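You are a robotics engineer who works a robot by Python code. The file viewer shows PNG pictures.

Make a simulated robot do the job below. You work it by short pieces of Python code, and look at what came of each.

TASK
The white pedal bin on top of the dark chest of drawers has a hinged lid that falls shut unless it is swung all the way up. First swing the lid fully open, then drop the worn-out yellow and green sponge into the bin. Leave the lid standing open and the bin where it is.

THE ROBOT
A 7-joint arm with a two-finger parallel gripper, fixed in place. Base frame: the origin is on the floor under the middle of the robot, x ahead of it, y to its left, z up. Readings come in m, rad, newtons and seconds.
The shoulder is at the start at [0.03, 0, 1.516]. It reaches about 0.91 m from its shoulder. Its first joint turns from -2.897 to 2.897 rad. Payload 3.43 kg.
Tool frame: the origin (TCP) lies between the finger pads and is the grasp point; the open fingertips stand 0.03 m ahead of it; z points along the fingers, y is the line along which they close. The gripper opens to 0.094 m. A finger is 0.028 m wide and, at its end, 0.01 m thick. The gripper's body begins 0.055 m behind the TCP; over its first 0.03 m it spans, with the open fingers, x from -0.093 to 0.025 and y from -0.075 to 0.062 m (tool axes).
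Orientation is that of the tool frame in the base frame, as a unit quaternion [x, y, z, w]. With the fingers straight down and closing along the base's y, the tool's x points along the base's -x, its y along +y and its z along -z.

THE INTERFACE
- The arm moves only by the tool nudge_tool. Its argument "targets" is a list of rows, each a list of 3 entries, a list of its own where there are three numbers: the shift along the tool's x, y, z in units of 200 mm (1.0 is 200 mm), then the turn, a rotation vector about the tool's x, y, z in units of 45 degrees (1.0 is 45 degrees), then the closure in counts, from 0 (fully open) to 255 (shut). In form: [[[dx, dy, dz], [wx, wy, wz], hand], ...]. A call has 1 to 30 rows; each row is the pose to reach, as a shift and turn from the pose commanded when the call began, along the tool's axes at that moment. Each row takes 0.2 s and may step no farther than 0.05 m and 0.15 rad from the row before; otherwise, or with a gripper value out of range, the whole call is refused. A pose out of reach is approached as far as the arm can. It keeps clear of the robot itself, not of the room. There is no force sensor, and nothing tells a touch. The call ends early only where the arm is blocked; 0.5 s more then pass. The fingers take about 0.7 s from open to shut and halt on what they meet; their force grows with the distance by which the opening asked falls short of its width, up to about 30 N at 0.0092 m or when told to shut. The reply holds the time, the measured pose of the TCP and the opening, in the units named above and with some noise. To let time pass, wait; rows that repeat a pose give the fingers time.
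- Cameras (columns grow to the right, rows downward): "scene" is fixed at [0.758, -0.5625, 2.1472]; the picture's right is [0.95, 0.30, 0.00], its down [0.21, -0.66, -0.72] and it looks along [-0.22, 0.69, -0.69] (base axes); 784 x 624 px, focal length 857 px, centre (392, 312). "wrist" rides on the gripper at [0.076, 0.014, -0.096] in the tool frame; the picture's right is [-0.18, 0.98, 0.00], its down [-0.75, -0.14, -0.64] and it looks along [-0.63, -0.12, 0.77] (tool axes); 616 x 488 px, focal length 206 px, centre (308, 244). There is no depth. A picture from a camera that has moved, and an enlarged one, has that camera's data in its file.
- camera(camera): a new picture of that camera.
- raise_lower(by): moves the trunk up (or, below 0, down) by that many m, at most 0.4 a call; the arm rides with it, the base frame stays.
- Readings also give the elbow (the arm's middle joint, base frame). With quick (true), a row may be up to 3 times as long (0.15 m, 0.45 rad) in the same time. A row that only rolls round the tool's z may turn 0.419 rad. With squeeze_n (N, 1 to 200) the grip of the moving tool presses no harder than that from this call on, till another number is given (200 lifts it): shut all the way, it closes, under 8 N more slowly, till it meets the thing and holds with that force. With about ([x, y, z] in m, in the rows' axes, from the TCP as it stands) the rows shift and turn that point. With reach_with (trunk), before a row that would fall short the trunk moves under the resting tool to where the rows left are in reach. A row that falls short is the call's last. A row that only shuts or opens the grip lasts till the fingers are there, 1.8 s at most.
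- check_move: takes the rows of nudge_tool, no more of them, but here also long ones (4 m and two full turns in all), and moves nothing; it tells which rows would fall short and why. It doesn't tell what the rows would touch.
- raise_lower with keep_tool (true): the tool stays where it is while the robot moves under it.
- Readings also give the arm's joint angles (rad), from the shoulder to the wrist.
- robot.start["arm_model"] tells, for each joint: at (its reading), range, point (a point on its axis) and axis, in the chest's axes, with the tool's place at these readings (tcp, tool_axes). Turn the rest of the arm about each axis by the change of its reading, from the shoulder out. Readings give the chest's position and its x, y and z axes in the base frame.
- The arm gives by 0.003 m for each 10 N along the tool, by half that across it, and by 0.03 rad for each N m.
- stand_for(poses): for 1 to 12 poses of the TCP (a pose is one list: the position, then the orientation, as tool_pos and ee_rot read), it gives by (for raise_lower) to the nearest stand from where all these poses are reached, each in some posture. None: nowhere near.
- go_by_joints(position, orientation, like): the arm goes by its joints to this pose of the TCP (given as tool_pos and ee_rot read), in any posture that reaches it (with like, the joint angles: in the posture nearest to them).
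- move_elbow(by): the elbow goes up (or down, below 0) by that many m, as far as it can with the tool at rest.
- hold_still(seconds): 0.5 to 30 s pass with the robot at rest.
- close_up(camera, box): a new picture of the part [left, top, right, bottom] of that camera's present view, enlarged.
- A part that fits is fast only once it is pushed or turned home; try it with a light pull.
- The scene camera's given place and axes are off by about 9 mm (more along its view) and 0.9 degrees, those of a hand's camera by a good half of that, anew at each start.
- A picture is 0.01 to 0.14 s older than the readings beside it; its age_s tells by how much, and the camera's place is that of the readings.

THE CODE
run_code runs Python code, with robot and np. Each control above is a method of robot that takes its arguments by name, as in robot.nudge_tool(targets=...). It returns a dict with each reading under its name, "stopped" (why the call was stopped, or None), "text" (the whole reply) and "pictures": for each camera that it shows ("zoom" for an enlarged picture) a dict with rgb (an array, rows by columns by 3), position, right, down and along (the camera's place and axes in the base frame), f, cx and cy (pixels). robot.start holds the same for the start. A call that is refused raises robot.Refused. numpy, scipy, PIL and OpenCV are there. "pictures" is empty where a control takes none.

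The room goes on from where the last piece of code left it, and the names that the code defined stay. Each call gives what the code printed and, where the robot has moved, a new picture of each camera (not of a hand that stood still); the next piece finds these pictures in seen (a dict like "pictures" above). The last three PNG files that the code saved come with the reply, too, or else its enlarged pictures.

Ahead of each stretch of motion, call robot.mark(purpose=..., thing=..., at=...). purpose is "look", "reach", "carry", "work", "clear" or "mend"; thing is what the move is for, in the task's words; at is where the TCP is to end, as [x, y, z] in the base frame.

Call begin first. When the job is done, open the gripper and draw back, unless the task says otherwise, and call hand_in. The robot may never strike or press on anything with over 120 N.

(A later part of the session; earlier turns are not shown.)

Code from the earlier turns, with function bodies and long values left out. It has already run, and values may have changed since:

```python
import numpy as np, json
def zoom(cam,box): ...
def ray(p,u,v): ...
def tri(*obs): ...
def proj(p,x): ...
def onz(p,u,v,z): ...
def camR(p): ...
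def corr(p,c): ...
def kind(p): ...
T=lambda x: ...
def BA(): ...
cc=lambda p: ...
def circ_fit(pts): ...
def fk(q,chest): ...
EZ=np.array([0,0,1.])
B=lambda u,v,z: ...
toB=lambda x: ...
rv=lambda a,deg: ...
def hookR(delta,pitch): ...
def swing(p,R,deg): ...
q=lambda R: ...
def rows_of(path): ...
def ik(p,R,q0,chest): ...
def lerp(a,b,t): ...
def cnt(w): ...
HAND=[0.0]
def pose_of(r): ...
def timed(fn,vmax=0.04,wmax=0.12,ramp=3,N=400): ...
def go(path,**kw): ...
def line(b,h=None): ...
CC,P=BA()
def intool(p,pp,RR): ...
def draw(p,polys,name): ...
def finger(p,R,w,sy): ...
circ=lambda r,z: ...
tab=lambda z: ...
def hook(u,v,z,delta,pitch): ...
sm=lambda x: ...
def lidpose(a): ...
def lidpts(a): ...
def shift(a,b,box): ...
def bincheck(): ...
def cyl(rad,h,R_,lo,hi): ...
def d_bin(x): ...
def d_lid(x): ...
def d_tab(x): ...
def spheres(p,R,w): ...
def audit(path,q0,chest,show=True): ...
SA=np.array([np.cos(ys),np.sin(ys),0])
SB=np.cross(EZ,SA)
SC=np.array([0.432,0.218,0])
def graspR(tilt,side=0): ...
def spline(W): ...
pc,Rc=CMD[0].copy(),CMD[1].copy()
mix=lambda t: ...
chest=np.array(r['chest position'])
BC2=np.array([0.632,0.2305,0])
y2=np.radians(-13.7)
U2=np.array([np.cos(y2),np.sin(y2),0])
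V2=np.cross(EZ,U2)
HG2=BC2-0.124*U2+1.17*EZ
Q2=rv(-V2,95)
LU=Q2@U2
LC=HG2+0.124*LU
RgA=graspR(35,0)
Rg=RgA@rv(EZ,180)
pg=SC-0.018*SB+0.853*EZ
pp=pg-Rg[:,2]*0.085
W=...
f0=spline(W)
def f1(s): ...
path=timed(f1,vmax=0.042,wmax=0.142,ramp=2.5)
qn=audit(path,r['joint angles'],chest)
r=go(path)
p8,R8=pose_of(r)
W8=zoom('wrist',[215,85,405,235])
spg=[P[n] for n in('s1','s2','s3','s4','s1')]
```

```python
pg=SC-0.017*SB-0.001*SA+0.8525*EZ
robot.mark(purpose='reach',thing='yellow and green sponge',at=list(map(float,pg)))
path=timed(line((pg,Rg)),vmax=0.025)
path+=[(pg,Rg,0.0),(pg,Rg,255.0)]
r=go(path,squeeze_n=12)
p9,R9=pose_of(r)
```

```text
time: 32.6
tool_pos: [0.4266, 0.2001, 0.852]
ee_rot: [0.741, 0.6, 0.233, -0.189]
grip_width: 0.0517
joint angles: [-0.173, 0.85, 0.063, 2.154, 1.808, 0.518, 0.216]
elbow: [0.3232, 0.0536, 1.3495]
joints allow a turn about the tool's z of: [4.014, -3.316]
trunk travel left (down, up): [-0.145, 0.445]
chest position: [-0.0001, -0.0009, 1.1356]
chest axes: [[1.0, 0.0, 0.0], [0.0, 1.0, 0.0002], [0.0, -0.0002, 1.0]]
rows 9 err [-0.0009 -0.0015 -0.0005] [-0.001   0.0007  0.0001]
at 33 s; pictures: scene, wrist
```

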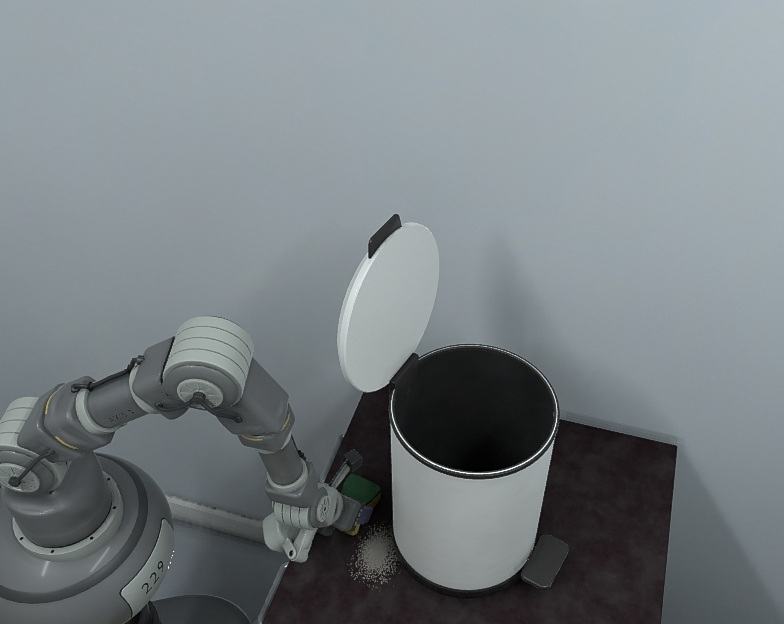

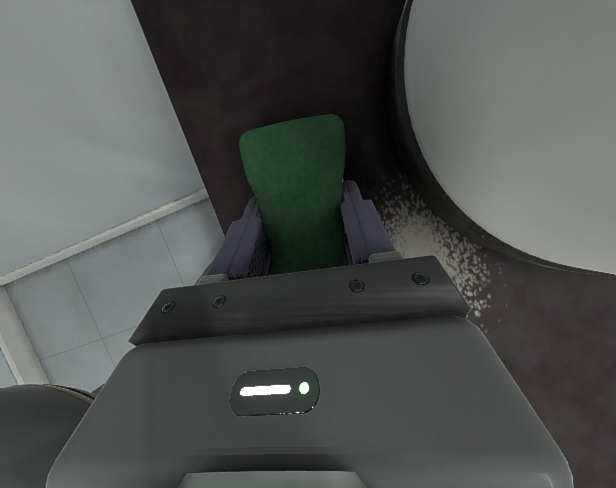

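```python
_sph=spheres
spT=[Rg.T@(SC+a*SA+b*SB+0.831*EZ-pg) for a in(-.016,.016) for b in(-.032,0,.032)]
HOLD=[True]
def spheres(p,R,w):
    return _sph(p,R,0.052 if HOLD[0] else w)+([(p+R@c,.022) for c in spT] if HOLD[0] else [])
Rd=rv(EZ,-4)@graspR(45,0)@rv(EZ,180)
spc=np.mean(spT,axis=0)
pd=np.array([0.640,0.222,1.205])-Rd@spc;print(pd)
m=lambda t:lerp((pg,Rg),(pd,Rd),t)[1]
W=[(pg+[-0.006,-0.025,0.06],Rg,255),(np.array([0.425,0.095,1.03]),m(.3),255),(np.array([0.48,0.03,1.17]),m(.7),255),(np.array([0.565,0.05,1.26]),m(1),255),(np.array([0.625,0.14,1.262]),Rd,255),(pd,Rd,255)]
path=timed(spline(W),vmax=0.038,ramp=3.5)
qd=audit(path,r['joint angles'],np.array(r['chest position']))
print(robot.check_move(targets=rows_of(path))['text'])
```

```text
[0.6334 0.2026 1.2232]
0 [0.427 0.199 0.859] [-0.17  0.83  0.06  2.16  1.78  0.52  0.24] e0.00 hand: bin 0.034 lid 0.147 tab -0.001 arm: bin 0.088 lid 0.060
1 [0.425 0.193 0.876] [-0.16  0.78  0.06  2.18  1.73  0.52  0.29] e0.00 hand: bin 0.035 lid 0.138 tab 0.015 arm: bin 0.094 lid 0.065
2 [0.422 0.182 0.902] [-0.14  0.7   0.05  2.22  1.63  0.53  0.39] e0.00 hand: bin 0.038 lid 0.121 tab 0.041 arm: bin 0.103 lid 0.071
3 [0.42  0.165 0.934] [-0.13  0.61  0.01  2.25  1.49  0.57  0.51] e0.00 hand: bin 0.041 lid 0.098 tab 0.073 arm: bin 0.117 lid 0.080
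4 [0.419 0.144 0.964] [-0.11  0.52 -0.04  2.27  1.37  0.63  0.61] e0.00 hand: bin 0.045 lid 0.082 tab 0.103 arm: bin 0.134 lid 0.091
5 [0.42  0.122 0.993] [-0.08  0.45 -0.08  2.27  1.26  0.7   0.69] e0.00 hand: bin 0.050 lid 0.072 tab 0.132 arm: bin 0.152 lid 0.104
6 [0.424 0.1   1.022] [-0.06  0.38 -0.13  2.25  1.16  0.78  0.77] e0.00 hand: bin 0.054 lid 0.069 tab 0.161 arm: bin 0.171 lid 0.117
7 [0.43  0.08  1.052] [-0.03  0.33 -0.17  2.22  1.07  0.86  0.84] e0.00 hand: bin 0.059 lid 0.072 tab 0.191 arm: bin 0.190 lid 0.130
8 [0.438 0.062 1.083] [-0.01  0.29 -0.2   2.16  0.99  0.94  0.92] e0.00 hand: bin 0.061 lid 0.076 tab 0.221 arm: bin 0.207 lid 0.143
9 [0.45  0.047 1.114] [ 0.01  0.26 -0.23  2.09  0.94  1.03  0.99] e0.00 hand: bin 0.061 lid 0.083 tab 0.252 arm: bin 0.223 lid 0.155
10 [0.465 0.036 1.145] [ 0.02  0.26 -0.24  1.99  0.9   1.11  1.06] e0.00 hand: bin 0.058 lid 0.092 tab 0.283 arm: bin 0.236 lid 0.165
11 [0.484 0.029 1.176] [ 0.03  0.26 -0.25  1.89  0.88  1.19  1.13] e0.00 hand: bin 0.051 lid 0.080 tab 0.314 arm: bin 0.246 lid 0.172
12 [0.505 0.027 1.205] [ 0.03  0.28 -0.25  1.77  0.88  1.26  1.2 ] e0.00 hand: bin 0.042 lid 0.067 tab 0.343 arm: bin 0.253 lid 0.176
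13 [0.53  0.031 1.232] [ 0.03  0.32 -0.25  1.64  0.89  1.32  1.28] e0.00 hand: bin 0.041 lid 0.064 tab 0.370 arm: bin 0.256 lid 0.176
14 [0.556 0.043 1.254] [ 0.02  0.37 -0.24  1.51  0.9   1.35  1.37] e0.00 hand: bin 0.048 lid 0.070 tab 0.391 arm: bin 0.253 lid 0.167
15 [0.581 0.066 1.267] [-0.02  0.42 -0.23  1.39  0.9   1.36  1.45] e0.00 hand: bin 0.056 lid 0.083 tab 0.405 arm: bin 0.240 lid 0.149
16 [0.603 0.094 1.271] [-0.06  0.48 -0.21  1.29  0.9   1.35  1.53] e0.00 hand: bin 0.053 lid 0.086 tab 0.408 arm: bin 0.222 lid 0.126
17 [0.62  0.126 1.267] [-0.1   0.52 -0.2   1.23  0.9   1.32  1.58] e0.00 hand: bin 0.044 lid 0.083 tab 0.404 arm: bin 0.200 lid 0.100
18 [0.63  0.159 1.253] [-0.15  0.56 -0.19  1.21  0.91  1.26  1.61] e0.00 hand: bin 0.030 lid 0.071 tab 0.390 arm: bin 0.174 lid 0.072
19 [0.633 0.182 1.238] [-0.19  0.58 -0.18  1.22  0.91  1.21  1.62] e0.00 hand: bin 0.015 lid 0.057 tab 0.375 arm: bin 0.153 lid 0.050
20 [0.633 0.197 1.228] [-0.21  0.59 -0.18  1.24  0.92  1.17  1.62] e0.00 hand: bin 0.005 lid 0.049 tab 0.365 arm: bin 0.140 lid 0.037
21 [0.633 0.203 1.223] [-0.22  0.59 -0.17  1.24  0.92  1.16  1.62] e0.00 hand: bin 0.000 lid 0.046 tab 0.360 arm: bin 0.135 lid 0.031
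every row is in reach
at 33 s; pictures: scene, wrist
```

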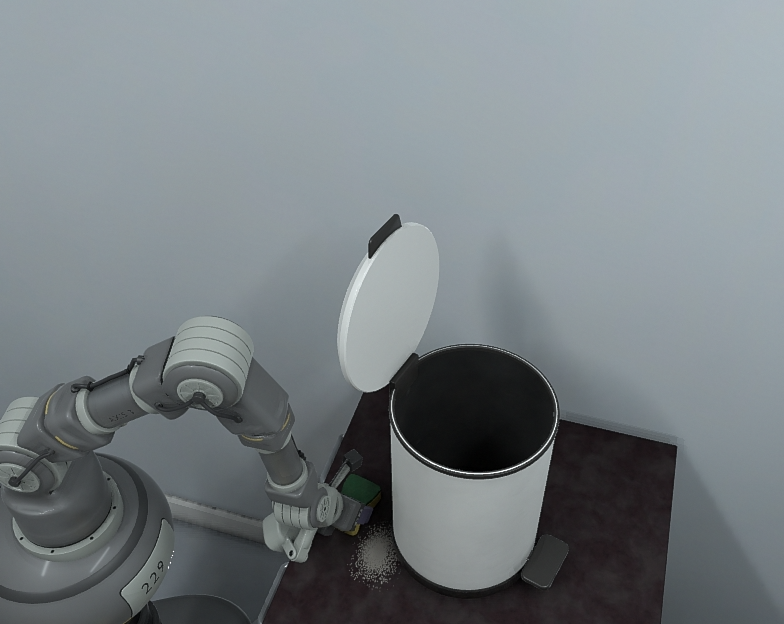

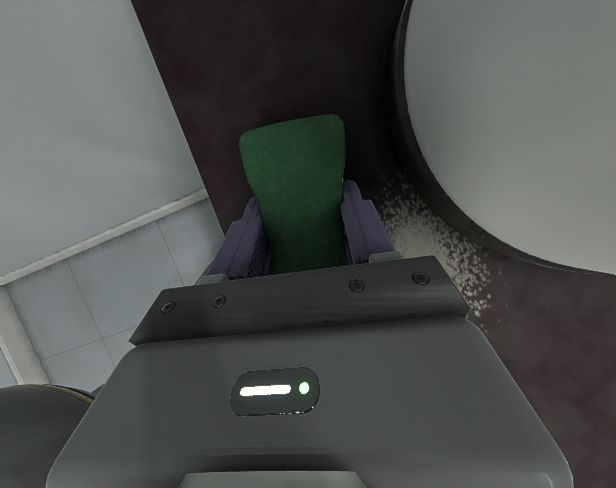

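```python
Rd=graspR(46,0)@rv(EZ,180)
pd=np.array([0.638,0.218,1.23])-Rd@spc
W=[(pg+[-0.006,-0.025,0.06],Rg,255),(np.array([0.425,0.095,1.03]),m(.3),255),(np.array([0.478,0.025,1.17]),m(.7),255),(np.array([0.563,0.045,1.262]),m(1),255),(np.array([0.62,0.135,1.268]),Rd,255),(pd,Rd,255)]
path=timed(spline(W),vmax=0.038,ramp=3.5)
qd=audit(path[:-4],r['joint angles'],np.array(r['chest position']),show=False);audit(path[-4:],qd,np.array(r['chest position']))
print(robot.check_move(targets=rows_of(path))['text'])
robot.mark(purpose='carry',thing='yellow and green sponge',at=list(map(float,pd)))
r=go(path)
```

```text
0 [0.624 0.149 1.265] [-0.12  0.57 -0.19  1.17  0.92  1.35  1.56] e0.00 hand: bin 0.042 lid 0.080 tab 0.402 arm: bin 0.186 lid 0.086
1 [0.629 0.175 1.256] [-0.16  0.59 -0.18  1.16  0.92  1.31  1.59] e0.00 hand: bin 0.033 lid 0.069 tab 0.393 arm: bin 0.168 lid 0.065
2 [0.632 0.191 1.25 ] [-0.18  0.6  -0.17  1.15  0.92  1.28  1.6 ] e0.00 hand: bin 0.027 lid 0.060 tab 0.387 arm: bin 0.158 lid 0.052
3 [0.633 0.198 1.248] [-0.19  0.61 -0.17  1.15  0.92  1.27  1.61] e0.00 hand: bin 0.025 lid 0.057 tab 0.385 arm: bin 0.154 lid 0.046
every row is in reach
time: 37.4
tool_pos: [0.6316, 0.1963, 1.2476]
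ee_rot: [0.717, 0.578, 0.303, -0.246]
grip_width: 0.0395
joint angles: [-0.154, 0.599, -0.108, 1.157, 0.88, 1.255, 1.625]
elbow: [0.2643, 0.0322, 1.4163]
joints allow a turn about the tool's z of: [1.396, -5.411]
trunk travel left (down, up): [-0.145, 0.445]
chest position: [0.0002, -0.0007, 1.1356]
chest axes: [[1.0, 0.0, -0.0003], [0.0, 1.0, 0.0], [0.0003, 0.0, 1.0]]
rows 22 err [-0.0011 -0.0016 -0.0003] [-0.0006  0.0027 -0.0034]
at 37 s; pictures: scene, wrist
```

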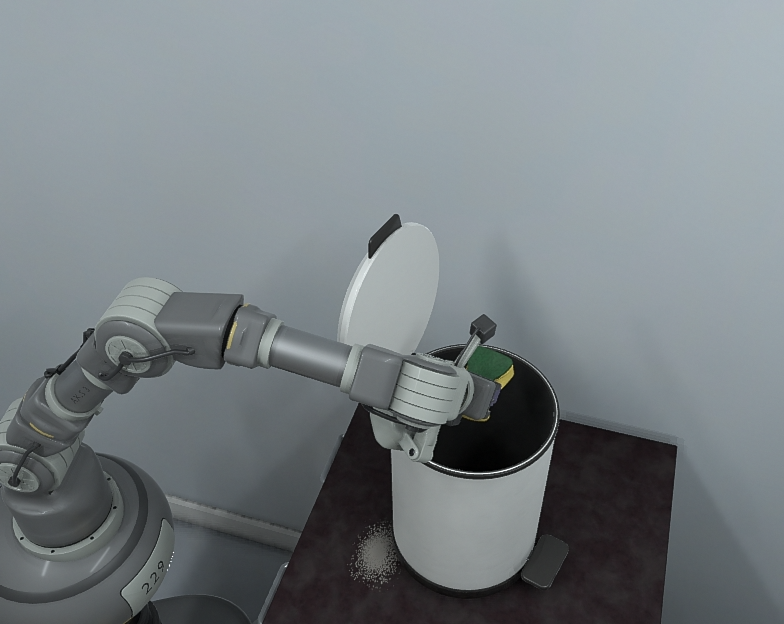

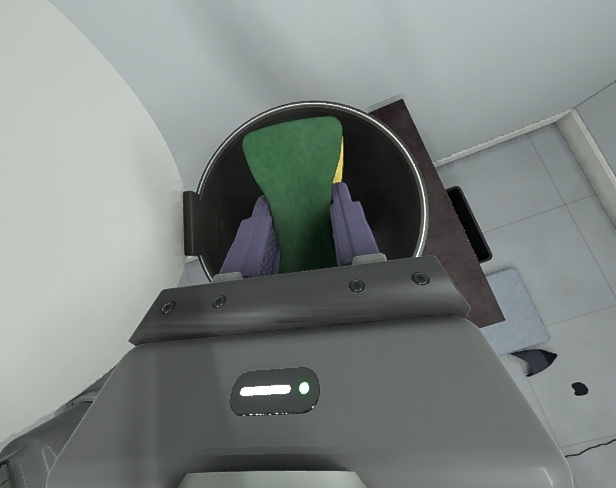

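```python
robot.mark(purpose='clear',thing='yellow and green sponge',at=list(map(float,pd)))
r=go([(pd,Rd,0.0)])
HOLD[0]=False
Wd=zoom('wrist',[180,85,440,291])
```

```text
time: 38.6
tool_pos: [0.6314, 0.1968, 1.248]
ee_rot: [0.717, 0.578, 0.303, -0.247]
grip_width: 0.0935
joint angles: [-0.154, 0.599, -0.108, 1.155, 0.878, 1.257, 1.627]
elbow: [0.2643, 0.0322, 1.4163]
joints allow a turn about the tool's z of: [1.396, -5.411]
trunk travel left (down, up): [-0.145, 0.445]
chest position: [0.0002, -0.0006, 1.1356]
chest axes: [[1.0, 0.0, -0.0003], [0.0, 1.0, 0.0], [0.0003, 0.0, 1.0]]
rows 1 err [-0.0013 -0.0011  0.0001] [ 0.0008  0.0038 -0.0027]
at 39 s; pictures: scene, wrist, 067_zoom.png
```

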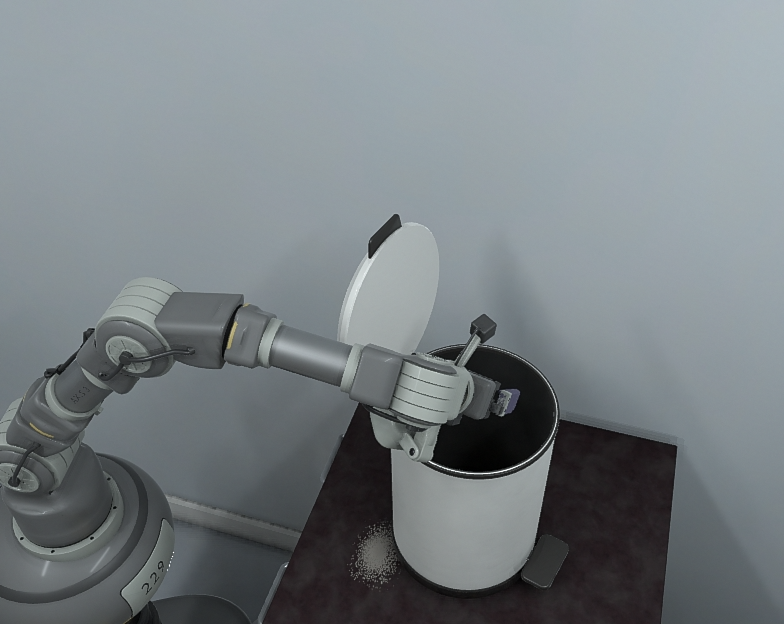

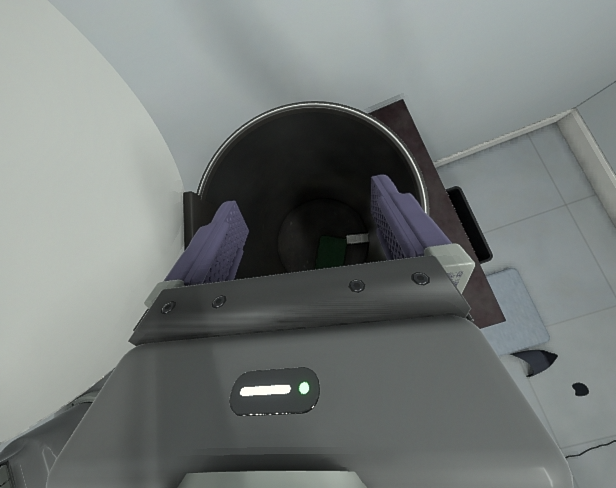

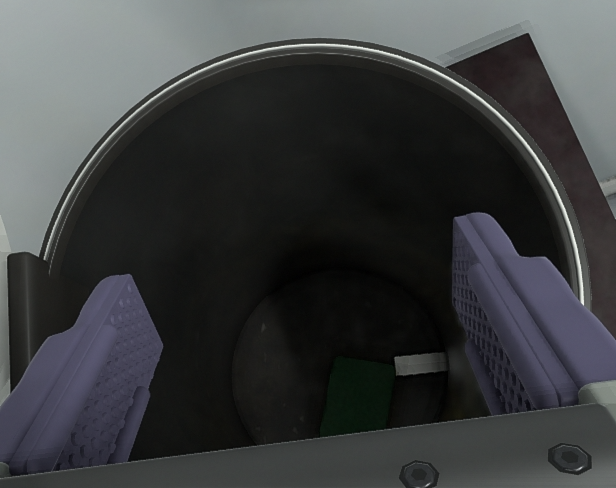

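```python
pe=np.array([0.595,0.02,1.345])
path=timed(line((pe,Rd),0.0),vmax=0.038)
audit(path,r['joint angles'],np.array(r['chest position']))
robot.mark(purpose='clear',thing='pedal bin',at=list(map(float,pe)))
r=go(path)
z=bincheck();Se=zoom('scene',[280,200,620,620])
draw(Se,[([LC+0.122*(np.cos(t)*LU+np.sin(t)*V2) for t in np.linspace(0,2*np.pi,90)],(0,200,0))],'a.png')
```

```text
0 [0.631 0.191 1.251] [-0.15  0.6  -0.11  1.15  0.88  1.27  1.62] e0.00 hand: bin 0.045 lid 0.060 tab 0.405 arm: bin 0.159 lid 0.053
1 [0.628 0.176 1.26 ] [-0.12  0.58 -0.11  1.15  0.88  1.3   1.61] e0.00 hand: bin 0.054 lid 0.062 tab 0.414 arm: bin 0.172 lid 0.067
2 [0.623 0.151 1.274] [-0.08  0.56 -0.12  1.15  0.88  1.35  1.6 ] e0.00 hand: bin 0.068 lid 0.064 tab 0.428 arm: bin 0.193 lid 0.090
3 [0.617 0.123 1.289] [-0.04  0.54 -0.13  1.14  0.88  1.41  1.59] e0.00 hand: bin 0.083 lid 0.068 tab 0.443 arm: bin 0.217 lid 0.114
4 [0.611 0.095 1.304] [ 0.01  0.53 -0.14  1.12  0.88  1.47  1.58] e0.00 hand: bin 0.098 lid 0.080 tab 0.458 arm: bin 0.241 lid 0.137
5 [0.605 0.067 1.319] [ 0.05  0.52 -0.15  1.08  0.88  1.53  1.57] e0.00 hand: bin 0.119 lid 0.086 tab 0.473 arm: bin 0.266 lid 0.159
6 [0.6   0.042 1.333] [ 0.1   0.52 -0.16  1.04  0.88  1.6   1.57] e0.00 hand: bin 0.140 lid 0.098 tab 0.487 arm: bin 0.289 lid 0.179
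7 [0.596 0.026 1.341] [ 0.13  0.53 -0.16  1.01  0.88  1.64  1.56] e0.00 hand: bin 0.155 lid 0.107 tab 0.495 arm: bin 0.302 lid 0.189
8 [0.595 0.02  1.345] [ 0.14  0.53 -0.16  0.99  0.89  1.66  1.57] e0.00 hand: bin 0.161 lid 0.112 tab 0.499 arm: bin 0.307 lid 0.194
time: 41.0
tool_pos: [0.5952, 0.0191, 1.3459]
ee_rot: [0.717, 0.578, 0.303, -0.247]
grip_width: 0.0935
joint angles: [0.124, 0.529, -0.195, 0.991, 0.901, 1.667, 1.566]
elbow: [0.2426, -0.0343, 1.429]
joints allow a turn about the tool's z of: [1.396, -4.712]
trunk travel left (down, up): [-0.145, 0.445]
chest position: [0.0007, -0.0006, 1.1356]
chest axes: [[1.0, 0.0, -0.0003], [0.0, 1.0, 0.0001], [0.0003, -0.0001, 1.0]]
rows 9 err [ 0.0002 -0.0009  0.0009] [ 0.0008  0.0038 -0.0027]
rim (-6, 9, 0.988) pedal (-6, 10, 0.942) base (-6, 9, 0.995)
at 41 s; pictures: scene, wrist, a.png
```

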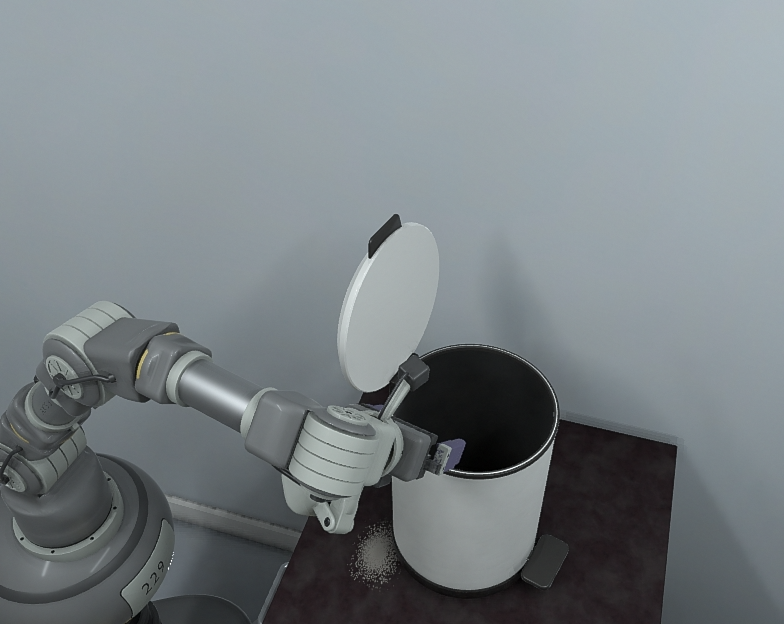

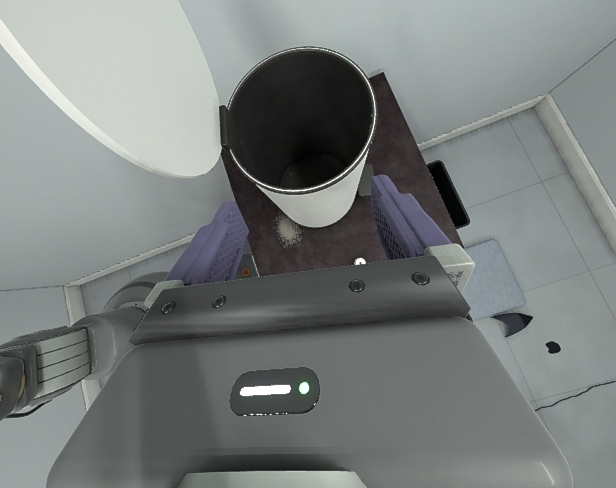

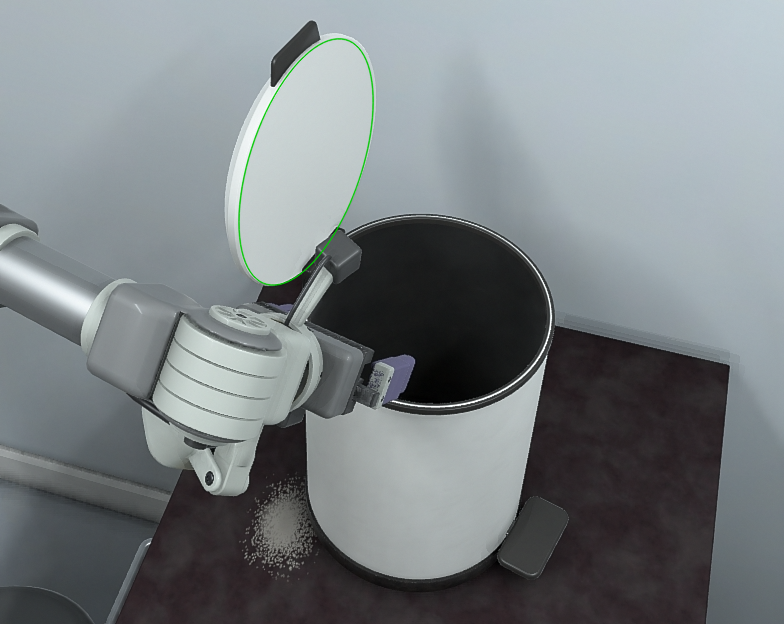

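Request:
hand_in()

```text
Handed in.
```

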